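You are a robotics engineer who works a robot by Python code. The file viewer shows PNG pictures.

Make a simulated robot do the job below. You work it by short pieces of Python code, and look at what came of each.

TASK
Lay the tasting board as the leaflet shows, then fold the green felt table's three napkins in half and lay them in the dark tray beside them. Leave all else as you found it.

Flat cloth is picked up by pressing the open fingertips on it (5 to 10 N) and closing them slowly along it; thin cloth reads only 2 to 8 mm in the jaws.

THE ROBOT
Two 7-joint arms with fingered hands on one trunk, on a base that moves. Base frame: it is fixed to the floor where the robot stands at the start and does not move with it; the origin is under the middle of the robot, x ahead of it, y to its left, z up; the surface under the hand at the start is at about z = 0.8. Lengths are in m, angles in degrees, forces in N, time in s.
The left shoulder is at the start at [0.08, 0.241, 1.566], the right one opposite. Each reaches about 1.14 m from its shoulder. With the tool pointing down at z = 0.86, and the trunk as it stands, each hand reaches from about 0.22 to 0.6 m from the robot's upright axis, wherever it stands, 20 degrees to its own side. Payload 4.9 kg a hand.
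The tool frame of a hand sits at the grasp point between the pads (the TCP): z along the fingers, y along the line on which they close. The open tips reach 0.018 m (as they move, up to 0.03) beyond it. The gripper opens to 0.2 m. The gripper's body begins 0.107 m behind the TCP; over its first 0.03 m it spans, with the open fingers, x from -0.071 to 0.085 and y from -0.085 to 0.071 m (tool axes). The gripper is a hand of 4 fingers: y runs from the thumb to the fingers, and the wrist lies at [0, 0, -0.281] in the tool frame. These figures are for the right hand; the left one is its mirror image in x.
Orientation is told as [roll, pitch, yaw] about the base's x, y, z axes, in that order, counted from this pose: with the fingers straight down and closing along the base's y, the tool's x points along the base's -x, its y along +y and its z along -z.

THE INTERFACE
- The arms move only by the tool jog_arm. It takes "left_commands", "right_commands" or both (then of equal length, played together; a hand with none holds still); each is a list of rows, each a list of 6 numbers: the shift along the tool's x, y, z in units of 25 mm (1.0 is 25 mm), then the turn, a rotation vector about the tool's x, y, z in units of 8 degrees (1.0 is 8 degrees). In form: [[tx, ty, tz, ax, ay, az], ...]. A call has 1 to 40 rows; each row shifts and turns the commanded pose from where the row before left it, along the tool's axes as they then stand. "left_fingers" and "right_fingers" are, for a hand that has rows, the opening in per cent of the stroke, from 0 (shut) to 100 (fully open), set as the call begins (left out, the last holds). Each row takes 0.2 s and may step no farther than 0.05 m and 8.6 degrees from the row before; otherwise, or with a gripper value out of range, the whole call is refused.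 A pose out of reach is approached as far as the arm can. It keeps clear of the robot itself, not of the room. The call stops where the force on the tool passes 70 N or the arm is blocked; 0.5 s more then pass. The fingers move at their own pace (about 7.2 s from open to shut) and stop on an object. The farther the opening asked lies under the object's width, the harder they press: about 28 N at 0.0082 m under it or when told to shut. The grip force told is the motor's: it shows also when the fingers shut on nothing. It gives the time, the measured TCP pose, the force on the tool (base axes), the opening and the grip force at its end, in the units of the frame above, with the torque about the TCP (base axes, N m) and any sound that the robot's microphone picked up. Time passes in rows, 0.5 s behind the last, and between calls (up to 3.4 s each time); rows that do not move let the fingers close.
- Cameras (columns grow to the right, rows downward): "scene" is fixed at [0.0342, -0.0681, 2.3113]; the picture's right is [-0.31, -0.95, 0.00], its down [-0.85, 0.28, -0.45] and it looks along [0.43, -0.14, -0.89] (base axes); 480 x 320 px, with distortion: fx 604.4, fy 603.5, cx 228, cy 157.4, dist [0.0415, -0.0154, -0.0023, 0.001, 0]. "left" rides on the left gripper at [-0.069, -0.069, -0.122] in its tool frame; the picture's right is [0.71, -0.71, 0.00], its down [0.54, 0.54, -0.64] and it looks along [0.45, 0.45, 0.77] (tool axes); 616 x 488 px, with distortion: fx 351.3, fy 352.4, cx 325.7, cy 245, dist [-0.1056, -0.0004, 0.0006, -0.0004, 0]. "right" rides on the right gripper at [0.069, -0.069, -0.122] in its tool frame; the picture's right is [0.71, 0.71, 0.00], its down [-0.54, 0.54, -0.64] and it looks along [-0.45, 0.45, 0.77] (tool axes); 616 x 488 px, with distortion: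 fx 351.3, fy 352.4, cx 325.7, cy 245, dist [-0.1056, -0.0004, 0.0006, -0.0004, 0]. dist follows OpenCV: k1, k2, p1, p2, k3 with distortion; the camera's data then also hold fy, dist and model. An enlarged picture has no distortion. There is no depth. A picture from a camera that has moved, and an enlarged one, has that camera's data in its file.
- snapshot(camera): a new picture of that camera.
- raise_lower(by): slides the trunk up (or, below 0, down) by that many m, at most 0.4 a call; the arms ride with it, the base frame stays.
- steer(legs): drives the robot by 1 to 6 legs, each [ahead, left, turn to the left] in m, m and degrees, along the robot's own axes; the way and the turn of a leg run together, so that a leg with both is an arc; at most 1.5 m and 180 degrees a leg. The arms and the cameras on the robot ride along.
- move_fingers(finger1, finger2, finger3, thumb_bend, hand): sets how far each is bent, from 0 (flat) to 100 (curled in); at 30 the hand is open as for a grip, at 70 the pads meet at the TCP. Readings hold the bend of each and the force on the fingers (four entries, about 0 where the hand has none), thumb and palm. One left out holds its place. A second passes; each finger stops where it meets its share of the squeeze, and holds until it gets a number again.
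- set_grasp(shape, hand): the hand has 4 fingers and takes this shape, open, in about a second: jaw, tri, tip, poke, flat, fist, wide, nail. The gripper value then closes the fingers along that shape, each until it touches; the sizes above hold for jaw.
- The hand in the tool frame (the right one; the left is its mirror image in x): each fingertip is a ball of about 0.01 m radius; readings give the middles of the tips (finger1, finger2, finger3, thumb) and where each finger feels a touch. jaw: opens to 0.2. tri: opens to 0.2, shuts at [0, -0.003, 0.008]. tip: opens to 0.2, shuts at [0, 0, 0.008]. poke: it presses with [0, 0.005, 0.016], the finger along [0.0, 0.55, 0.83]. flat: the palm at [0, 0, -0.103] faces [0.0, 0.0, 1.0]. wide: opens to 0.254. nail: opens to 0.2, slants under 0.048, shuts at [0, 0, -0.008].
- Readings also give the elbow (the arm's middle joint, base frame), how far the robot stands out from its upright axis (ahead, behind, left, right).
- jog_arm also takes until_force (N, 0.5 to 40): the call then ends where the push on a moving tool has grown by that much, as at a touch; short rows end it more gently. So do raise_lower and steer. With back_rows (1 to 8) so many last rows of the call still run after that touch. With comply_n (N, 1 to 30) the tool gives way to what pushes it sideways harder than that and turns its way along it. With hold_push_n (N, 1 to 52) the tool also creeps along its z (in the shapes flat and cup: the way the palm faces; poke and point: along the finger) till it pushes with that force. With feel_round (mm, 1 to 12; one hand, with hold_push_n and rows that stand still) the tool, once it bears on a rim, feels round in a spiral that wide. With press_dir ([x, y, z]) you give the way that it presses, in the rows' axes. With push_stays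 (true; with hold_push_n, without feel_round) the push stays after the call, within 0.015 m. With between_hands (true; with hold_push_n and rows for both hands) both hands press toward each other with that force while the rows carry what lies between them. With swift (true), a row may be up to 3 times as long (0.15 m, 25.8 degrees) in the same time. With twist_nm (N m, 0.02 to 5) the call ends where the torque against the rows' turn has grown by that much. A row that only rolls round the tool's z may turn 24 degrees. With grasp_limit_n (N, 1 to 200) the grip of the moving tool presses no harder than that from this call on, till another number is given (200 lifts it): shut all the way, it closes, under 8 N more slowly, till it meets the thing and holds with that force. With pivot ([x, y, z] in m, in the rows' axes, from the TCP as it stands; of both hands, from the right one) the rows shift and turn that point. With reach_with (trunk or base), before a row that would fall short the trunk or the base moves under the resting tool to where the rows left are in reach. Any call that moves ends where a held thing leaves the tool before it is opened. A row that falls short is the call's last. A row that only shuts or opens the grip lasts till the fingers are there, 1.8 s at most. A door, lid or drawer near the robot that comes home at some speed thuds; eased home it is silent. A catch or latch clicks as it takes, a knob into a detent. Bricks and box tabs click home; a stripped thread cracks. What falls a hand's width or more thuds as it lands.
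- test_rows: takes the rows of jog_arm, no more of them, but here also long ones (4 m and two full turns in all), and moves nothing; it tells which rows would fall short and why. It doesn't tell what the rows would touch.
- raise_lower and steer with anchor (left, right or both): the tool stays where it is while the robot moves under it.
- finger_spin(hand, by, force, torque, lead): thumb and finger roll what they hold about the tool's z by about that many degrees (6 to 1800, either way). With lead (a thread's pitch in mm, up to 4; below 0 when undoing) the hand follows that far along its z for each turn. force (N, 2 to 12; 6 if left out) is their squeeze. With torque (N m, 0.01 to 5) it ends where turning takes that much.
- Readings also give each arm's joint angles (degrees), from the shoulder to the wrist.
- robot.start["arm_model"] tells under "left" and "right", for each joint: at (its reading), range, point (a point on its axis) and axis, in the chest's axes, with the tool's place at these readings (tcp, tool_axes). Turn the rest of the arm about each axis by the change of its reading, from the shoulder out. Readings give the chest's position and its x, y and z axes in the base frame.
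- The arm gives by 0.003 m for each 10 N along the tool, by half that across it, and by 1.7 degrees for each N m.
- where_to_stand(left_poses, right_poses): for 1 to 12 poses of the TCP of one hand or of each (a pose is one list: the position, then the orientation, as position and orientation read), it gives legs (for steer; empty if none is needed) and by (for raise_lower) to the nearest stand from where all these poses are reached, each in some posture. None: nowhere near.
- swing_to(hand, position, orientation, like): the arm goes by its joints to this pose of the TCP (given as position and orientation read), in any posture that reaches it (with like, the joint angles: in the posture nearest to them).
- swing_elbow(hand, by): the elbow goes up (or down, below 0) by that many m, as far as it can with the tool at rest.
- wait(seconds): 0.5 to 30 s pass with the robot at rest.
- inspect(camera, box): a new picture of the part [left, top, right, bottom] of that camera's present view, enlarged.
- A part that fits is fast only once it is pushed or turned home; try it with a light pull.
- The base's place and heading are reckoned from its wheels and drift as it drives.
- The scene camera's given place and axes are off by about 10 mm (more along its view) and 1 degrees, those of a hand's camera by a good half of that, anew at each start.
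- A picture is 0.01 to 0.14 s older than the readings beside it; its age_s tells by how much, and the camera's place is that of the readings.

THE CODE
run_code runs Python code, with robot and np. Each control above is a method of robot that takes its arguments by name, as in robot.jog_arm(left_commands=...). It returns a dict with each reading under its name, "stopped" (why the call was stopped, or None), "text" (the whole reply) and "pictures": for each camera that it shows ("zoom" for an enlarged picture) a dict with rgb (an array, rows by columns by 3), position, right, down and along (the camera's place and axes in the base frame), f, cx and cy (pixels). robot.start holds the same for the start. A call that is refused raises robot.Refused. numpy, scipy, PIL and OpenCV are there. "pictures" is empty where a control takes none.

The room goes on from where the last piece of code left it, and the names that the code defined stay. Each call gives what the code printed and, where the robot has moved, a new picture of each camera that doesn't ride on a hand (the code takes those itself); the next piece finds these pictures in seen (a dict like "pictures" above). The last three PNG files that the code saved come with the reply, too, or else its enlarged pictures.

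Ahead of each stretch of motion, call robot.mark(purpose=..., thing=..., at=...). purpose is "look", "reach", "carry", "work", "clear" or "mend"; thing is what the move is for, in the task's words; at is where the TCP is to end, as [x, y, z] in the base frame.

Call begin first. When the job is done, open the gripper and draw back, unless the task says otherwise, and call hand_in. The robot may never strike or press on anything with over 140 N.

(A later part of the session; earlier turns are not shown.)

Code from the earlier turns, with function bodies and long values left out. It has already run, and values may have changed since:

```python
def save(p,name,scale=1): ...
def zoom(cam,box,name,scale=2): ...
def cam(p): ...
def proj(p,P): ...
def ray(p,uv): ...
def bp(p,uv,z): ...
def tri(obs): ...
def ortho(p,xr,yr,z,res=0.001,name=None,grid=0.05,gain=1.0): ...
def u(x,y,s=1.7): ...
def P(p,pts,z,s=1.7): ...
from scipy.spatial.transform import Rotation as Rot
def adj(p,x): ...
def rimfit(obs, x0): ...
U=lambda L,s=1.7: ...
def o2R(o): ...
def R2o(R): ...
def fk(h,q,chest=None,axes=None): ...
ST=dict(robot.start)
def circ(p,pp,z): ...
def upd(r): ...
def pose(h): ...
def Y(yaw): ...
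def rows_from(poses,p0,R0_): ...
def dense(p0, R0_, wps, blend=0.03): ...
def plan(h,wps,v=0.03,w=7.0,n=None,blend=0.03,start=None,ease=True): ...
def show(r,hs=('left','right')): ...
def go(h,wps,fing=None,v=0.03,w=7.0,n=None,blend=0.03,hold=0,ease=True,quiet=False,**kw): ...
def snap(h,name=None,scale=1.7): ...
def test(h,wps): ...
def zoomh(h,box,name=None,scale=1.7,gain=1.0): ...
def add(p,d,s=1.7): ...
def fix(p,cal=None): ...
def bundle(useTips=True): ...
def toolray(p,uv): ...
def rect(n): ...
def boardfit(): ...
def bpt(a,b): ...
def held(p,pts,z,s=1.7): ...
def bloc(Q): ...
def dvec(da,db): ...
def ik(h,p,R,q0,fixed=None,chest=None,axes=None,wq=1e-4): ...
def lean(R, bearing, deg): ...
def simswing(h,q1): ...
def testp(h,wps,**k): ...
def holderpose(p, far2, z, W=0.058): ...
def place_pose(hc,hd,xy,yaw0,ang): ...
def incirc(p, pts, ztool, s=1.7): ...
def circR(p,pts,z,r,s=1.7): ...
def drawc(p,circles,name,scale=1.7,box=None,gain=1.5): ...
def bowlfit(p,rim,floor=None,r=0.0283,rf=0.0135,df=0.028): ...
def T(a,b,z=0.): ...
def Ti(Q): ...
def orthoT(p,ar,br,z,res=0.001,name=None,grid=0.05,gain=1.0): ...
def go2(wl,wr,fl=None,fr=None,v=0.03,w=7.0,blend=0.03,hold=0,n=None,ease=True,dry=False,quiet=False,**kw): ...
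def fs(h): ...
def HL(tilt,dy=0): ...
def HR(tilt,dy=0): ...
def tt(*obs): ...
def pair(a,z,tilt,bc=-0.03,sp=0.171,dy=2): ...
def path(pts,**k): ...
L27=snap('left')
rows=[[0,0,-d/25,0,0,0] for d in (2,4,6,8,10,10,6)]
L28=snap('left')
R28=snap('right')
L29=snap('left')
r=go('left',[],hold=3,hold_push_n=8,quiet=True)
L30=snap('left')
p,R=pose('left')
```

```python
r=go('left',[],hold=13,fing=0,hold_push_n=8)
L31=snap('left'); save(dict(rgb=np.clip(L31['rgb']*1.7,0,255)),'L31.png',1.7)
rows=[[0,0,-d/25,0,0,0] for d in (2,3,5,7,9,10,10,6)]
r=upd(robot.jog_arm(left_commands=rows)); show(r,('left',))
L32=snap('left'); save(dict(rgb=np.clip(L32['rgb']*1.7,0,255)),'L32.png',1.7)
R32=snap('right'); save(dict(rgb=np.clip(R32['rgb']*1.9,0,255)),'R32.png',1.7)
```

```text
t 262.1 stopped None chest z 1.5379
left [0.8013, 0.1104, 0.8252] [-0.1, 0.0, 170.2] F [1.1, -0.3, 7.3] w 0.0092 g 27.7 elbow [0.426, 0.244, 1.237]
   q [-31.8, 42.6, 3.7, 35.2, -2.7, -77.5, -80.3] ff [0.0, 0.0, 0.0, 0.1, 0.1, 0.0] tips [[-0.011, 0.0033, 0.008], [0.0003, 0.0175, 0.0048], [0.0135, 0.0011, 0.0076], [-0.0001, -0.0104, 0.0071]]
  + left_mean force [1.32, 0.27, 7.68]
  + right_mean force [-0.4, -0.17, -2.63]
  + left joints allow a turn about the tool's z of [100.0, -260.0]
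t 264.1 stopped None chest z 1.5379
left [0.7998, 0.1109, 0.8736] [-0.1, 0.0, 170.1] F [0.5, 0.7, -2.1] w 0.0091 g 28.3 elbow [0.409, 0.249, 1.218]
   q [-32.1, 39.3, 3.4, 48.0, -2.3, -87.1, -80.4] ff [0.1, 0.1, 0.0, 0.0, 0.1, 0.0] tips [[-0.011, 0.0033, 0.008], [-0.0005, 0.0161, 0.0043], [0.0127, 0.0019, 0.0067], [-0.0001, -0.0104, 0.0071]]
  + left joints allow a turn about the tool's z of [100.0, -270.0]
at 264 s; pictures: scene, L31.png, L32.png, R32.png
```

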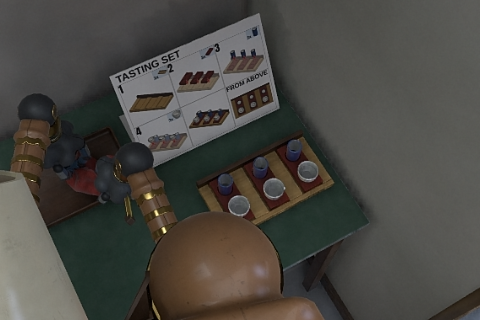

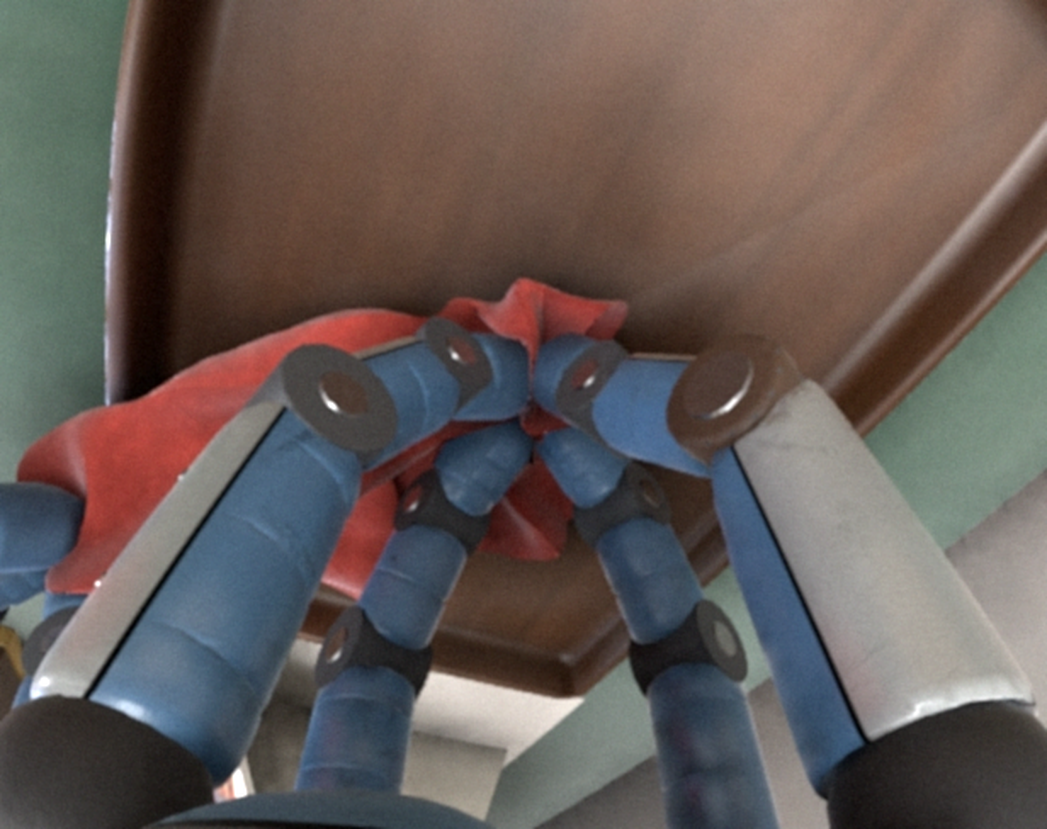

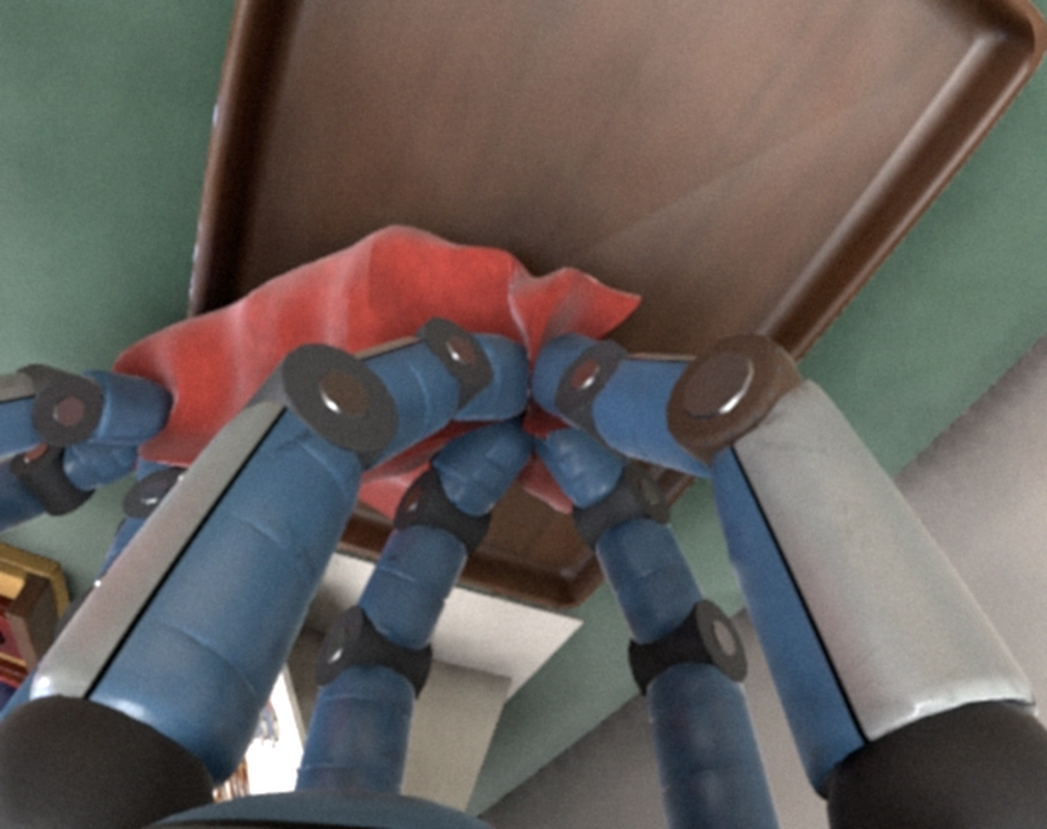

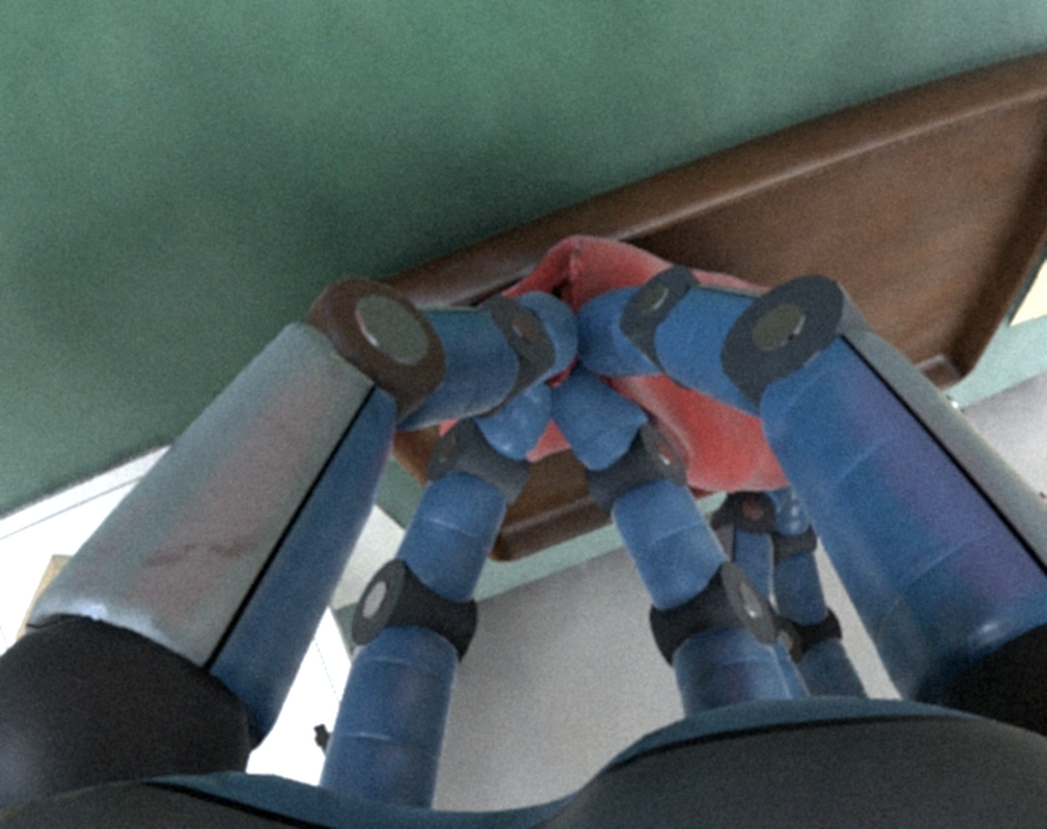

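```python
def PR(a,b,z,beta=90,sp=0.135,tilt=0,ap=10,dyl=0,dyr=0):
    d=np.array([np.cos(np.radians(beta)),np.sin(np.radians(beta))])*sp/2
    Rz=Rot.from_euler('z',beta-90,degrees=True).as_matrix()
    RL=Rz@lean(HL(tilt,dyl),10.2-90,ap); RR=Rz@lean(HR(tilt,dyr),10.2+90,ap)
    return (T(a+d[0],b+d[1],z),RL),(T(a-d[0],b-d[1],z),RR)
def path2(ps,**k):
    return go2([p[0] for p in ps],[p[1] for p in ps],**k)
ps=[PR(0.775,-0.055,0.94,55,0.133,dyl=-6,dyr=20),PR(0.80,-0.04,1.01,78,0.135,dyl=-3,dyr=8),PR(0.82,-0.035,1.045,90,0.136)]
print(path2(ps,v=0.02,w=6,dry=True))
robot.mark(purpose="mend",thing="red napkin",at=[float(x) for x in ps[-1][1][0]])
r=path2(ps,v=0.02,w=6,hold=2)
def both(n,g=1.6):
    l=snap('left'); rr=snap('right')
    save(dict(rgb=np.clip(l['rgb']*g,0,255)),f'L{n}.png',1.7); save(dict(rgb=np.clip(rr['rgb']*g*1.1,0,255)),f'R{n}.png',1.7)
    return l,rr
L33,R33=both(33)
S33=zoomh('scene',[0,90,150,220],'S33.png',scale=2.5,gain=1.8)
```

```text
(14, ['every row is in reach'])
t 267.8 stopped None chest z 1.5378
left [0.8015, 0.1782, 1.0456] [7.2, -7.1, -125.7] F [-0.6, 1.2, -0.8] w 0.009 g 28.0 elbow [0.392, 0.253, 1.202]
   q [-35.1, 36.5, 21.1, 78.9, -2.9, -110.2, -29.0] ff [0.0, 0.0, 0.1, 0.1, 0.0, 0.1] tips [[-0.011, 0.0026, 0.0071], [0.0007, 0.0162, 0.0054], [0.0146, 0.0014, 0.0068], [-0.0001, -0.0104, 0.0071]]
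right [0.8251, 0.0437, 1.0448] [7.1, 6.9, -34.6] F [-1.4, 1.2, -2.1] w 0.0016 g 27.8 elbow [0.458, -0.112, 1.17]
   q [13.7, 29.9, -18.5, 89.5, 21.1, -115.6, -32.6] ff [0.2, 0.0, 0.0, 0.0, 0.0, 0.0] tips [[0.0126, 0.0044, 0.0077], [-0.0046, 0.0105, 0.007], [-0.0132, 0.0003, 0.0105], [-0.0001, -0.0091, 0.0078]]
  + left_mean force [-0.26, 0.94, -0.87]
  + right_mean force [-1.49, 1.5, -2.15]
  + left joints allow a turn about the tool's z of [160.0, -230.0]
  + right joints allow a turn about the tool's z of [200.0, -160.0]
T [[0.8204 0.0335 1.0456]] [[ 0.8198 -0.1031  1.0448]]
at 268 s; pictures: scene, L33.png, R33.png, S33.png
```

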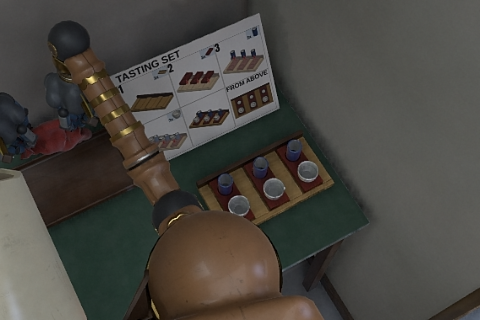

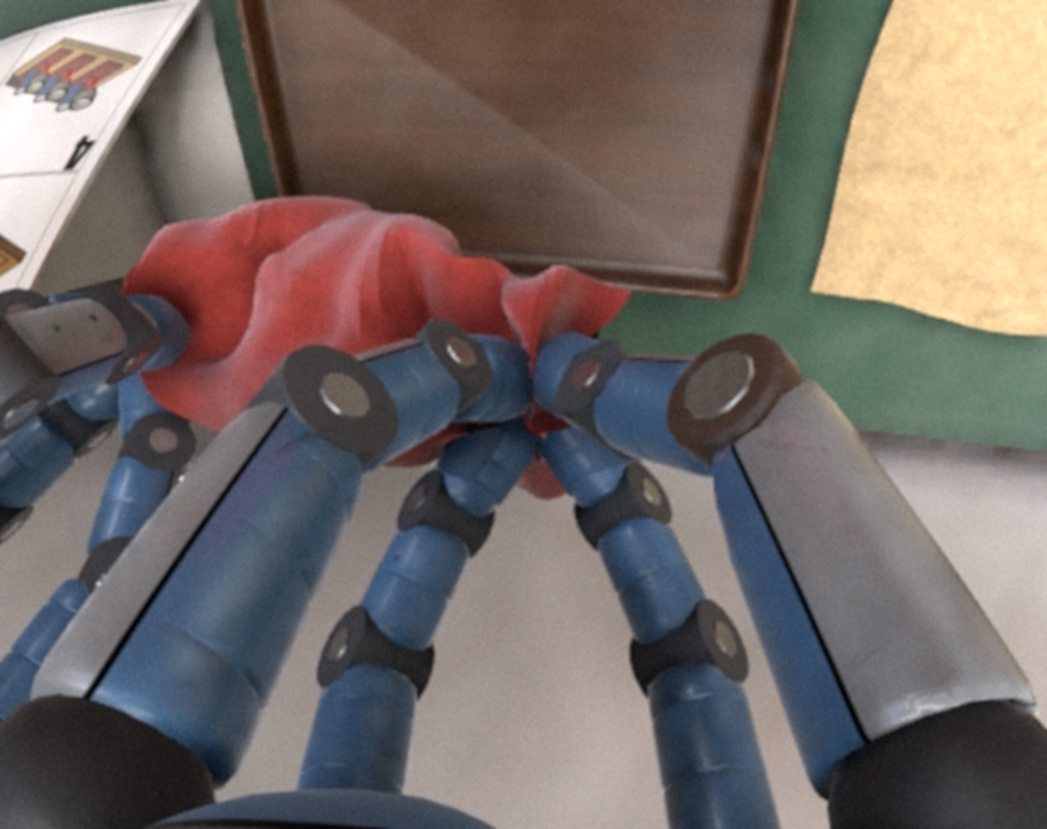

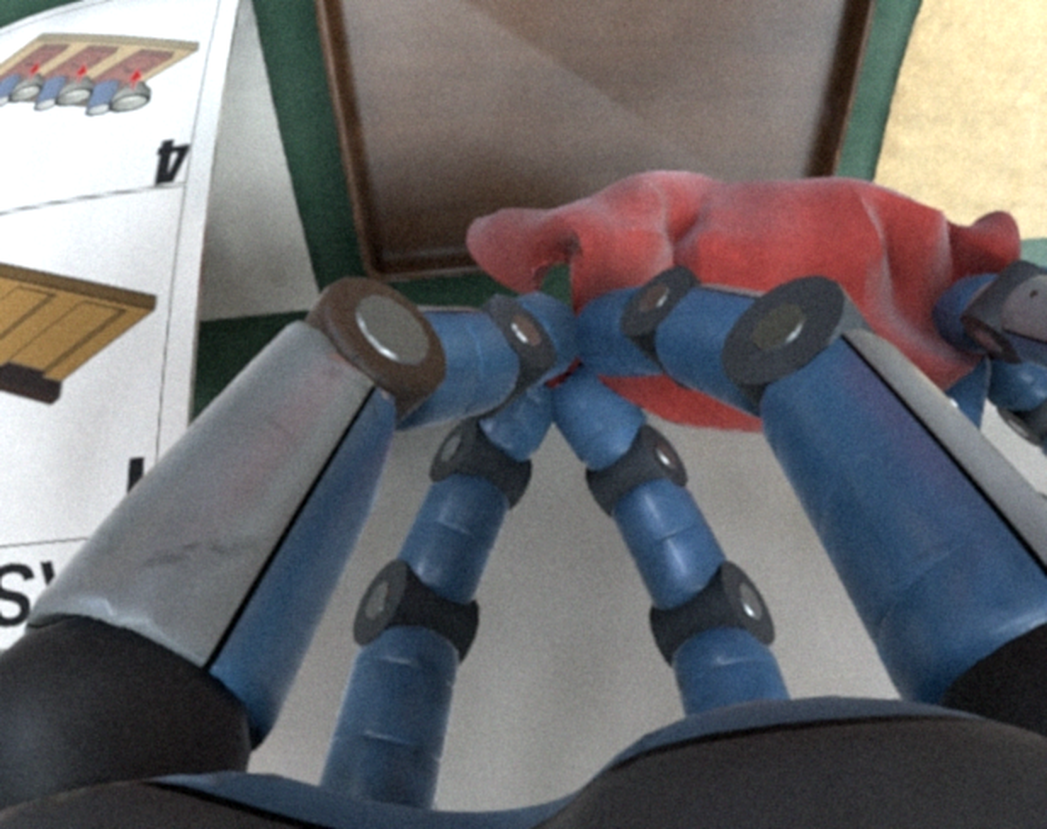

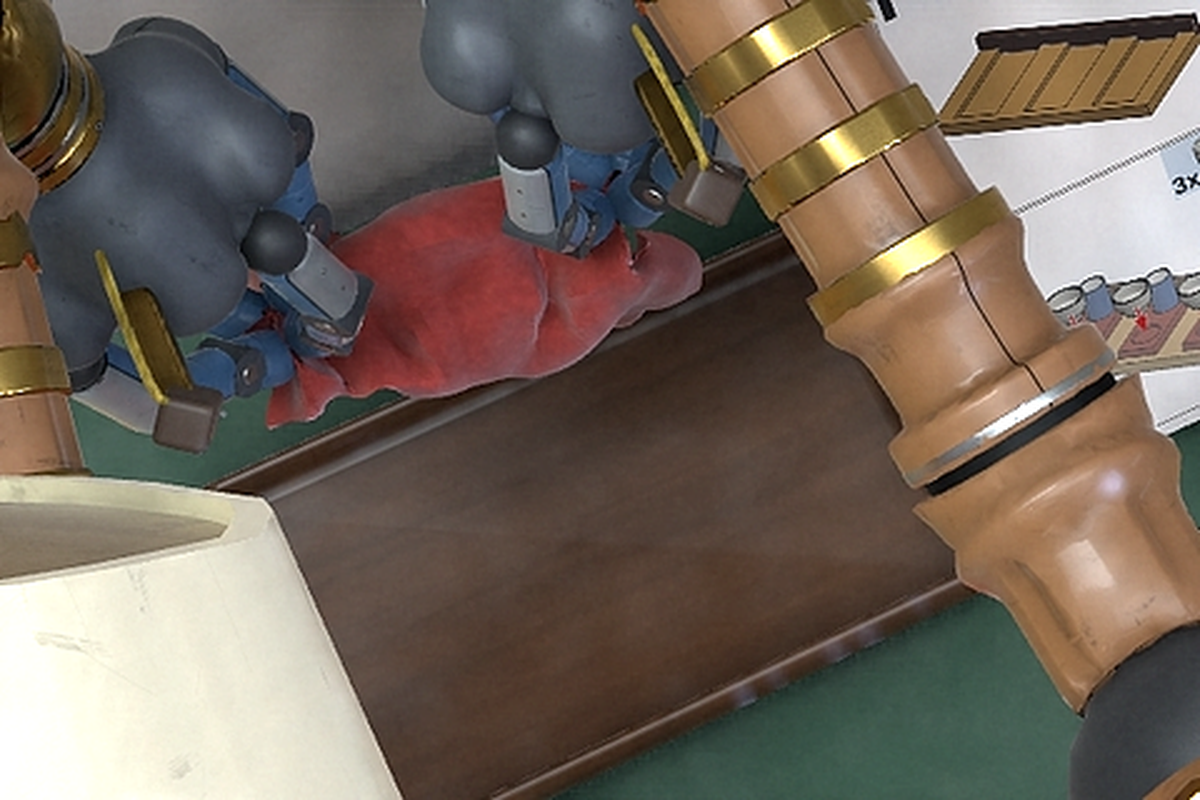

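```python
S33z=zoomh('scene',[15,112,95,170],'S33z.png',scale=2.5,gain=1.9)
L33z=zoomh('left',[50,90,400,310],'L33z.png',scale=1.9,gain=1.7)
R33z=zoomh('right',[260,70,616,280],'R33z.png',scale=1.9,gain=1.9)
```

```text
at 268 s; pictures: S33z.png, L33z.png, R33z.png
```

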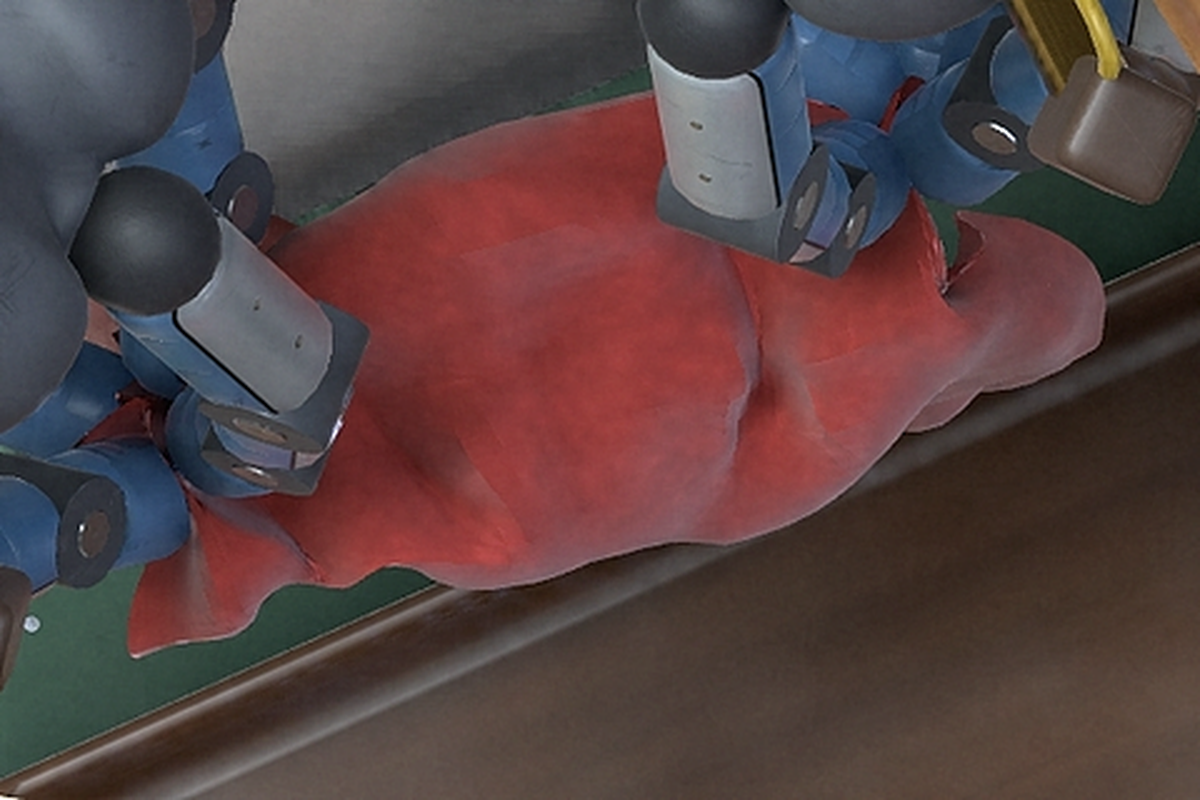

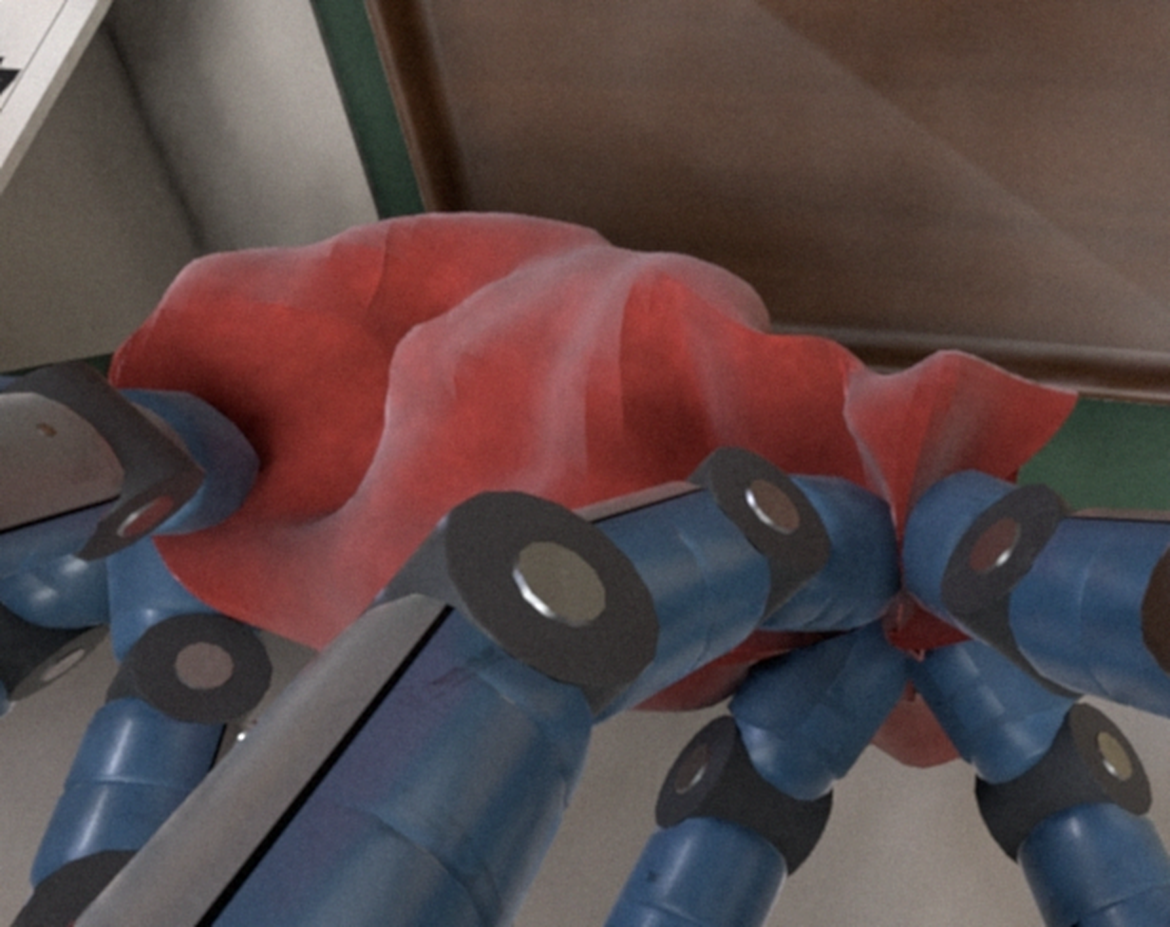

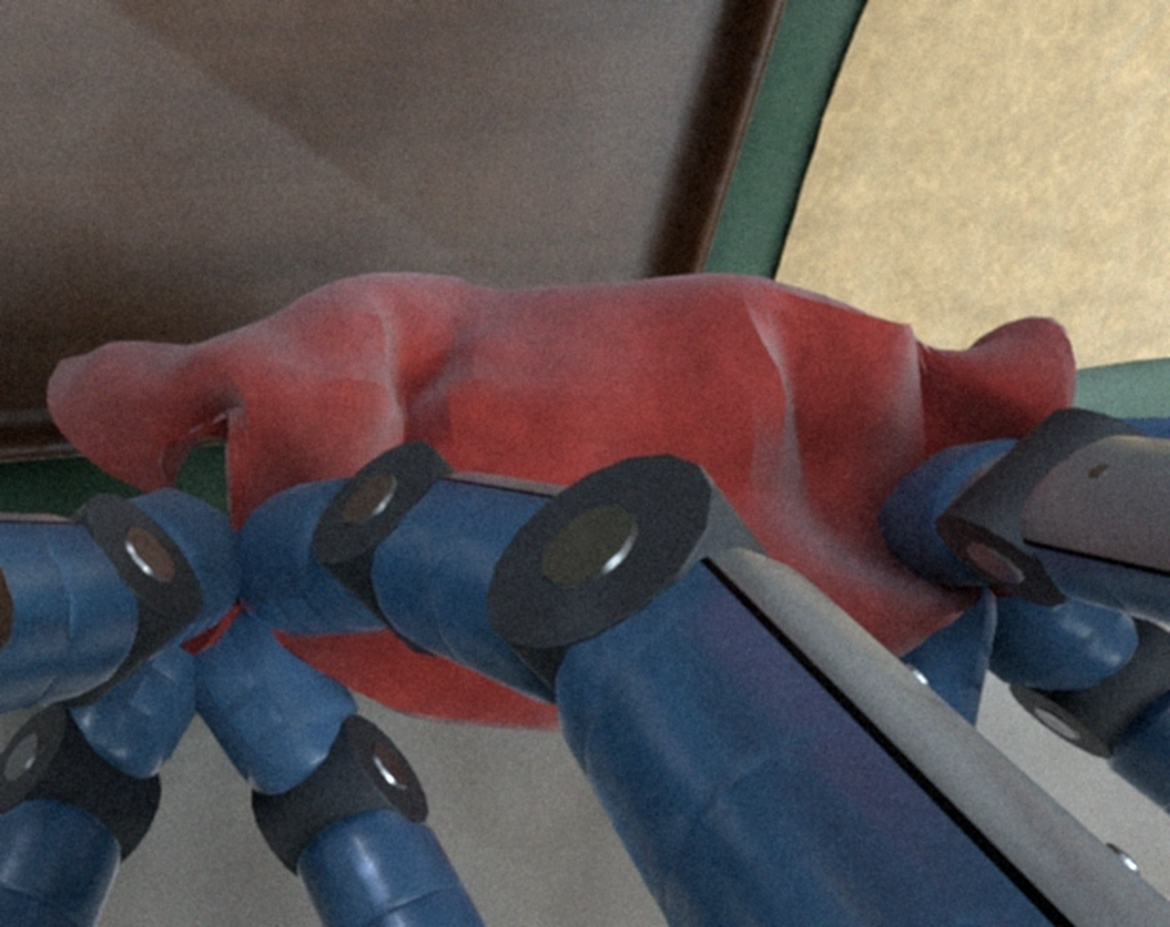

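```python
ps=[PR(0.81,-0.035,0.95,90,0.138),PR(0.765,-0.035,0.895,90,0.14),PR(0.70,-0.035,0.872,90,0.14),PR(0.645,-0.035,0.85,90,0.14)]
print(path2(ps,v=0.018,w=6,dry=True))
robot.mark(purpose="mend",thing="red napkin",at=[float(x) for x in ps[-1][1][0]])
r=path2(ps,v=0.018,w=6)
L34,R34=both(34)
S34=zoomh('scene',[10,130,150,260],'S34.png',scale=2.5,gain=1.8)
```

```text
(19, ['every row is in reach'])
t 272.3 stopped None chest z 1.5378
left [0.6279, 0.148, 0.8495] [6.9, -7.1, -124.8] F [0.1, -0.3, -0.2] w 0.009 g 28.0 elbow [0.218, 0.31, 1.104]
   q [-44.9, 9.9, 18.8, 89.6, 5.7, -94.5, -17.7] ff [0.1, 0.0, 0.1, 0.1, 0.0, 0.0] tips [[-0.011, 0.0026, 0.0071], [0.0007, 0.0162, 0.0054], [0.0146, 0.0014, 0.0068], [-0.0001, -0.0104, 0.0071]]
right [0.6532, 0.0112, 0.8505] [7.1, 7.0, -34.2] F [-1.4, 1.2, -1.1] w 0.0016 g 28.2 elbow [0.251, -0.104, 1.092]
   q [19.5, 1.2, -18.7, 99.8, 10.5, -100.7, -44.0] ff [0.0, 0.1, 0.0, 0.0, 0.0, 0.1] tips [[0.0126, 0.0044, 0.0077], [-0.0046, 0.0105, 0.007], [-0.0132, 0.0003, 0.0105], [-0.0001, -0.0091, 0.0078]]
  + left joints allow a turn about the tool's z of [150.0, -260.0]
  + right joints allow a turn about the tool's z of [210.0, -120.0]
T [[0.6442 0.0345 0.8495]] [[ 0.6449 -0.1046  0.8505]]
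at 273 s; pictures: scene, L34.png, R34.png, S34.png
```

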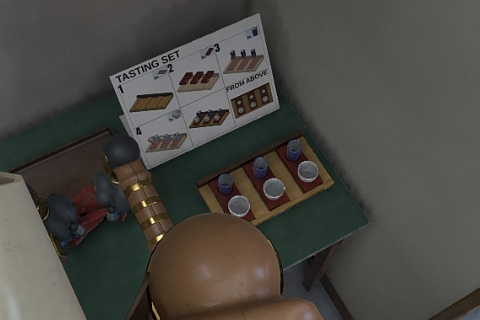

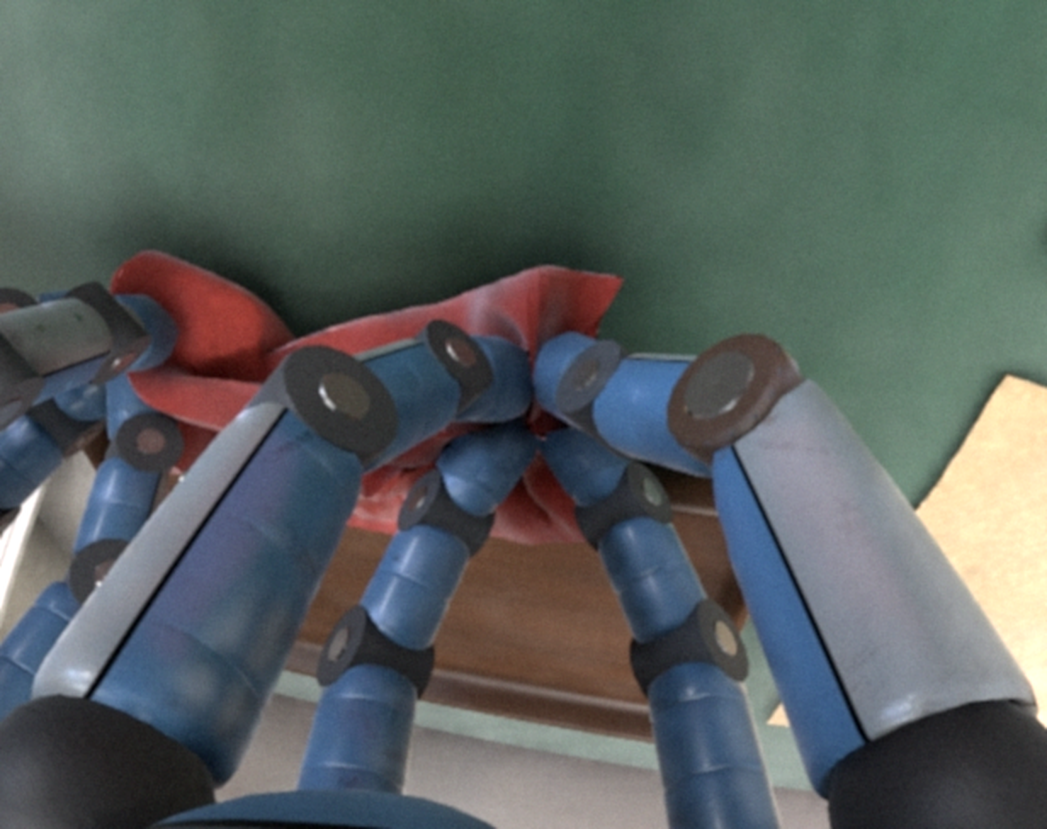

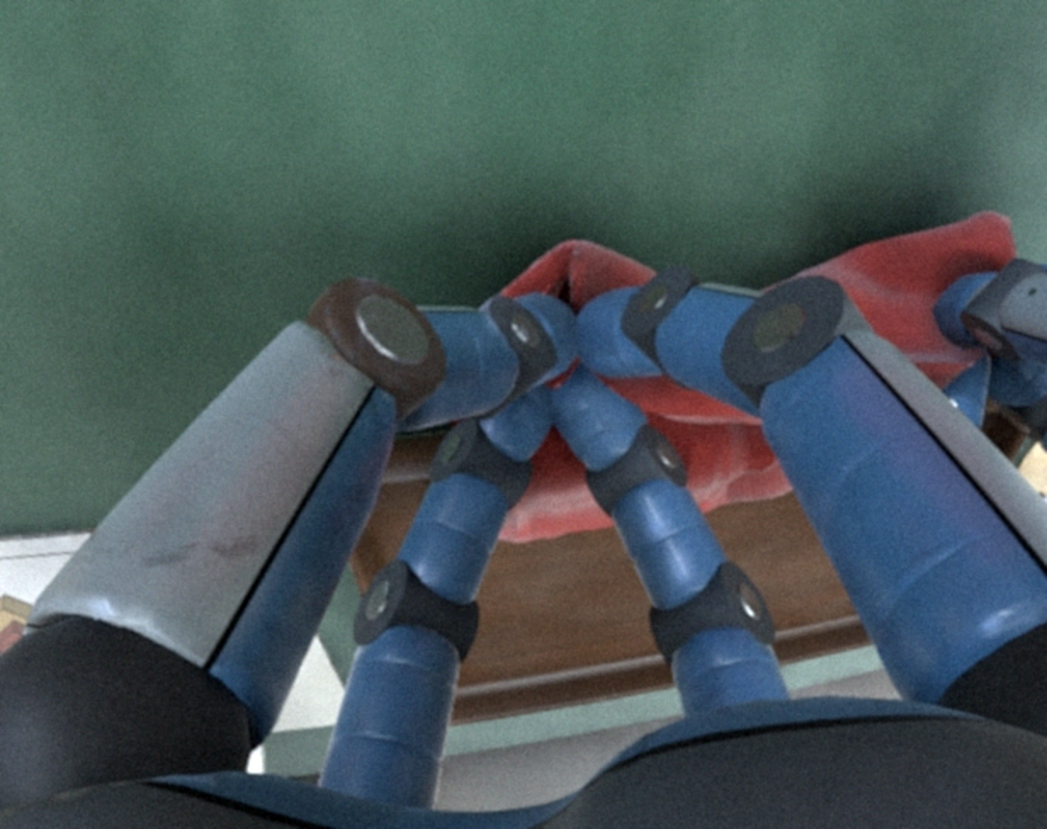

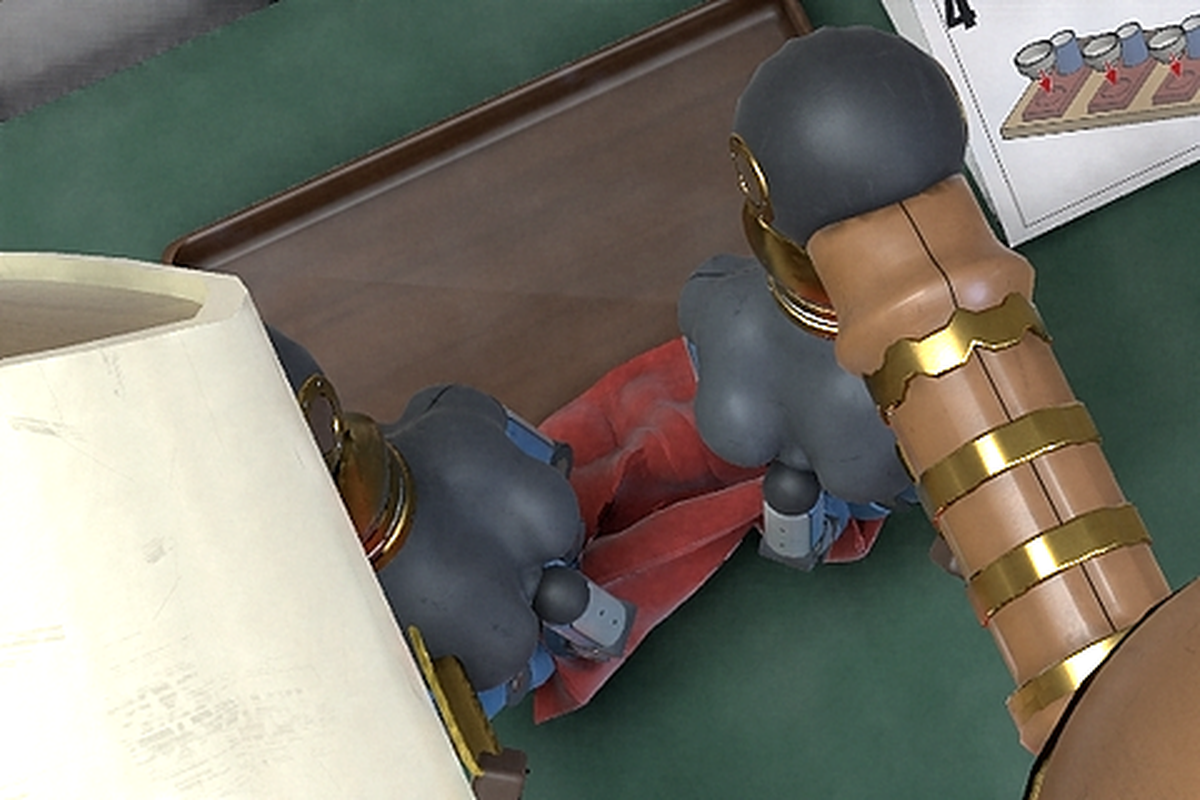

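```python
S34z=zoomh('scene',[62,175,122,225],'S34z.png',scale=2.5,gain=2.0)
L34z=zoomh('left',[180,220,400,350],'L34z.png',scale=1.7,gain=1.9)
R34z=zoomh('right',[270,200,500,340],'R34z.png',scale=1.7,gain=2.0)
```

```text
at 273 s; pictures: S34z.png, L34z.png, R34z.png
```

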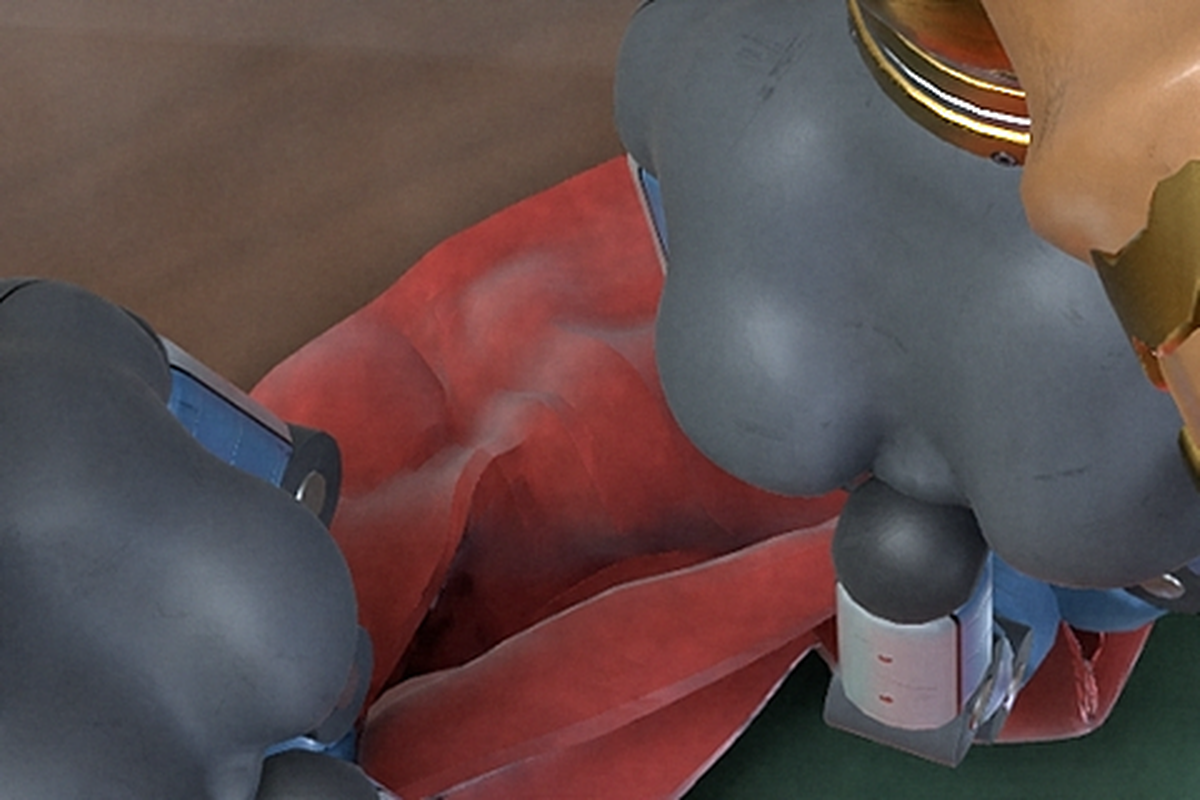

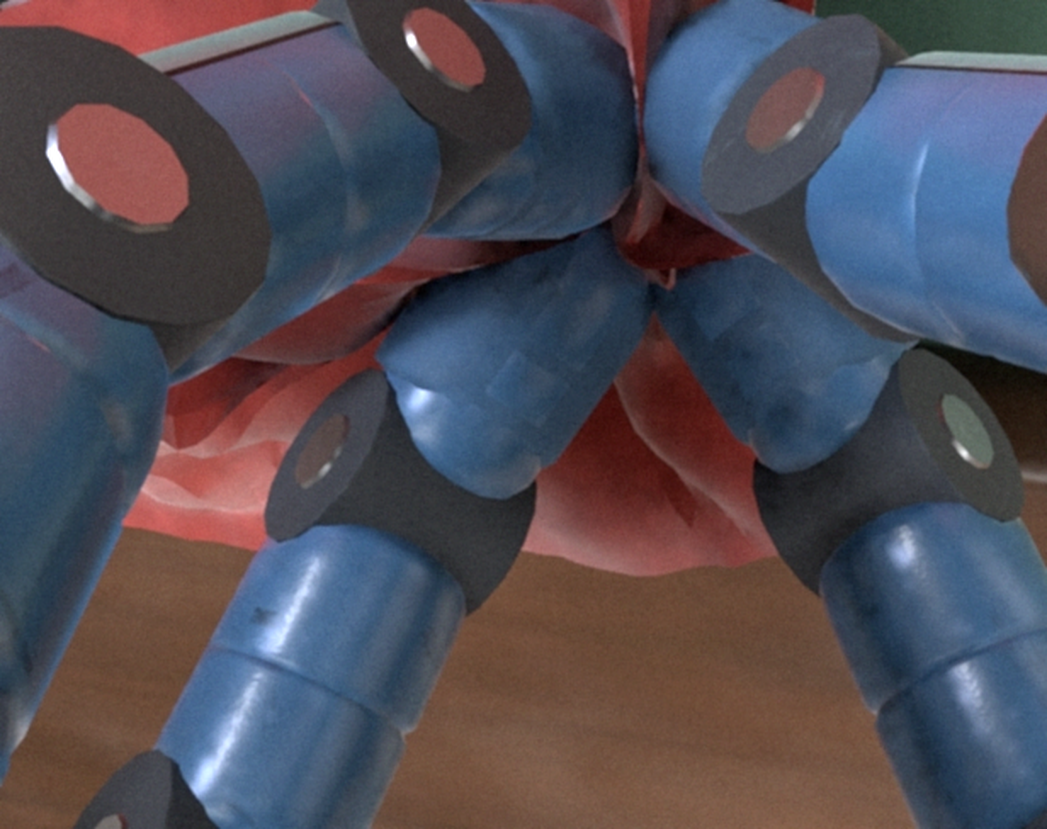

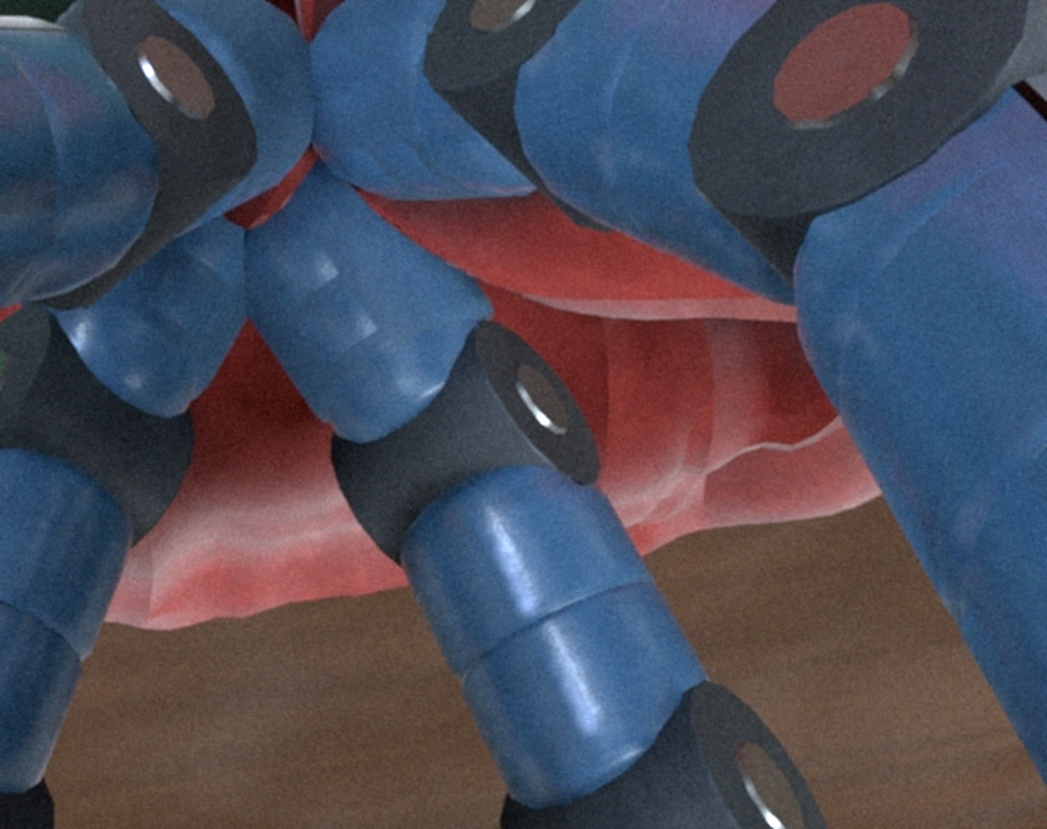

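```python
ps=[PR(0.56,-0.035,0.845,90,0.14),PR(0.49,-0.035,0.84,90,0.14)]
print(path2(ps,v=0.018,w=6,dry=True))
robot.mark(purpose="mend",thing="red napkin",at=[float(x) for x in ps[-1][1][0]])
r=path2(ps,v=0.018,w=6)
L35,R35=both(35)
S35=zoomh('scene',[40,170,180,300],'S35.png',scale=2.5,gain=1.8)
```

```text
(11, ['every row is in reach'])
t 275.8 stopped None chest z 1.5382
left [0.4763, 0.1219, 0.8401] [6.9, -7.1, -125.3] F [1.4, 0.5, -1.0] w 0.009 g 27.9 elbow [0.11, 0.38, 1.089]
   q [-51.3, -7.0, 10.7, 106.5, 8.9, -93.1, -3.3] ff [0.0, 0.0, 0.0, 0.1, 0.0, 0.0] tips [[-0.011, 0.0026, 0.0071], [0.0007, 0.0162, 0.0054], [0.0146, 0.0014, 0.0068], [-0.0001, -0.0104, 0.0071]]
right [0.5015, -0.0167, 0.8398] [7.1, 7.0, -34.2] F [-1.8, 2.2, -0.5] w 0.0016 g 28.4 elbow [0.095, -0.098, 1.102]
   q [13.1, -18.9, -8.2, 116.6, 7.3, -98.6, -49.6] ff [0.0, 0.0, 0.0, 0.0, 0.0, 0.0] tips [[0.0126, 0.0044, 0.0077], [-0.0046, 0.0105, 0.007], [-0.0132, 0.0003, 0.0105], [-0.0001, -0.0091, 0.0078]]
  + left joints allow a turn about the tool's z of [170.0, -180.0]
  + right joints allow a turn about the tool's z of [10.0, -130.0]
T [[0.4904 0.0356 0.8401]] [[ 0.4906 -0.1052  0.8398]]
at 276 s; pictures: scene, L35.png, R35.png, S35.png
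```

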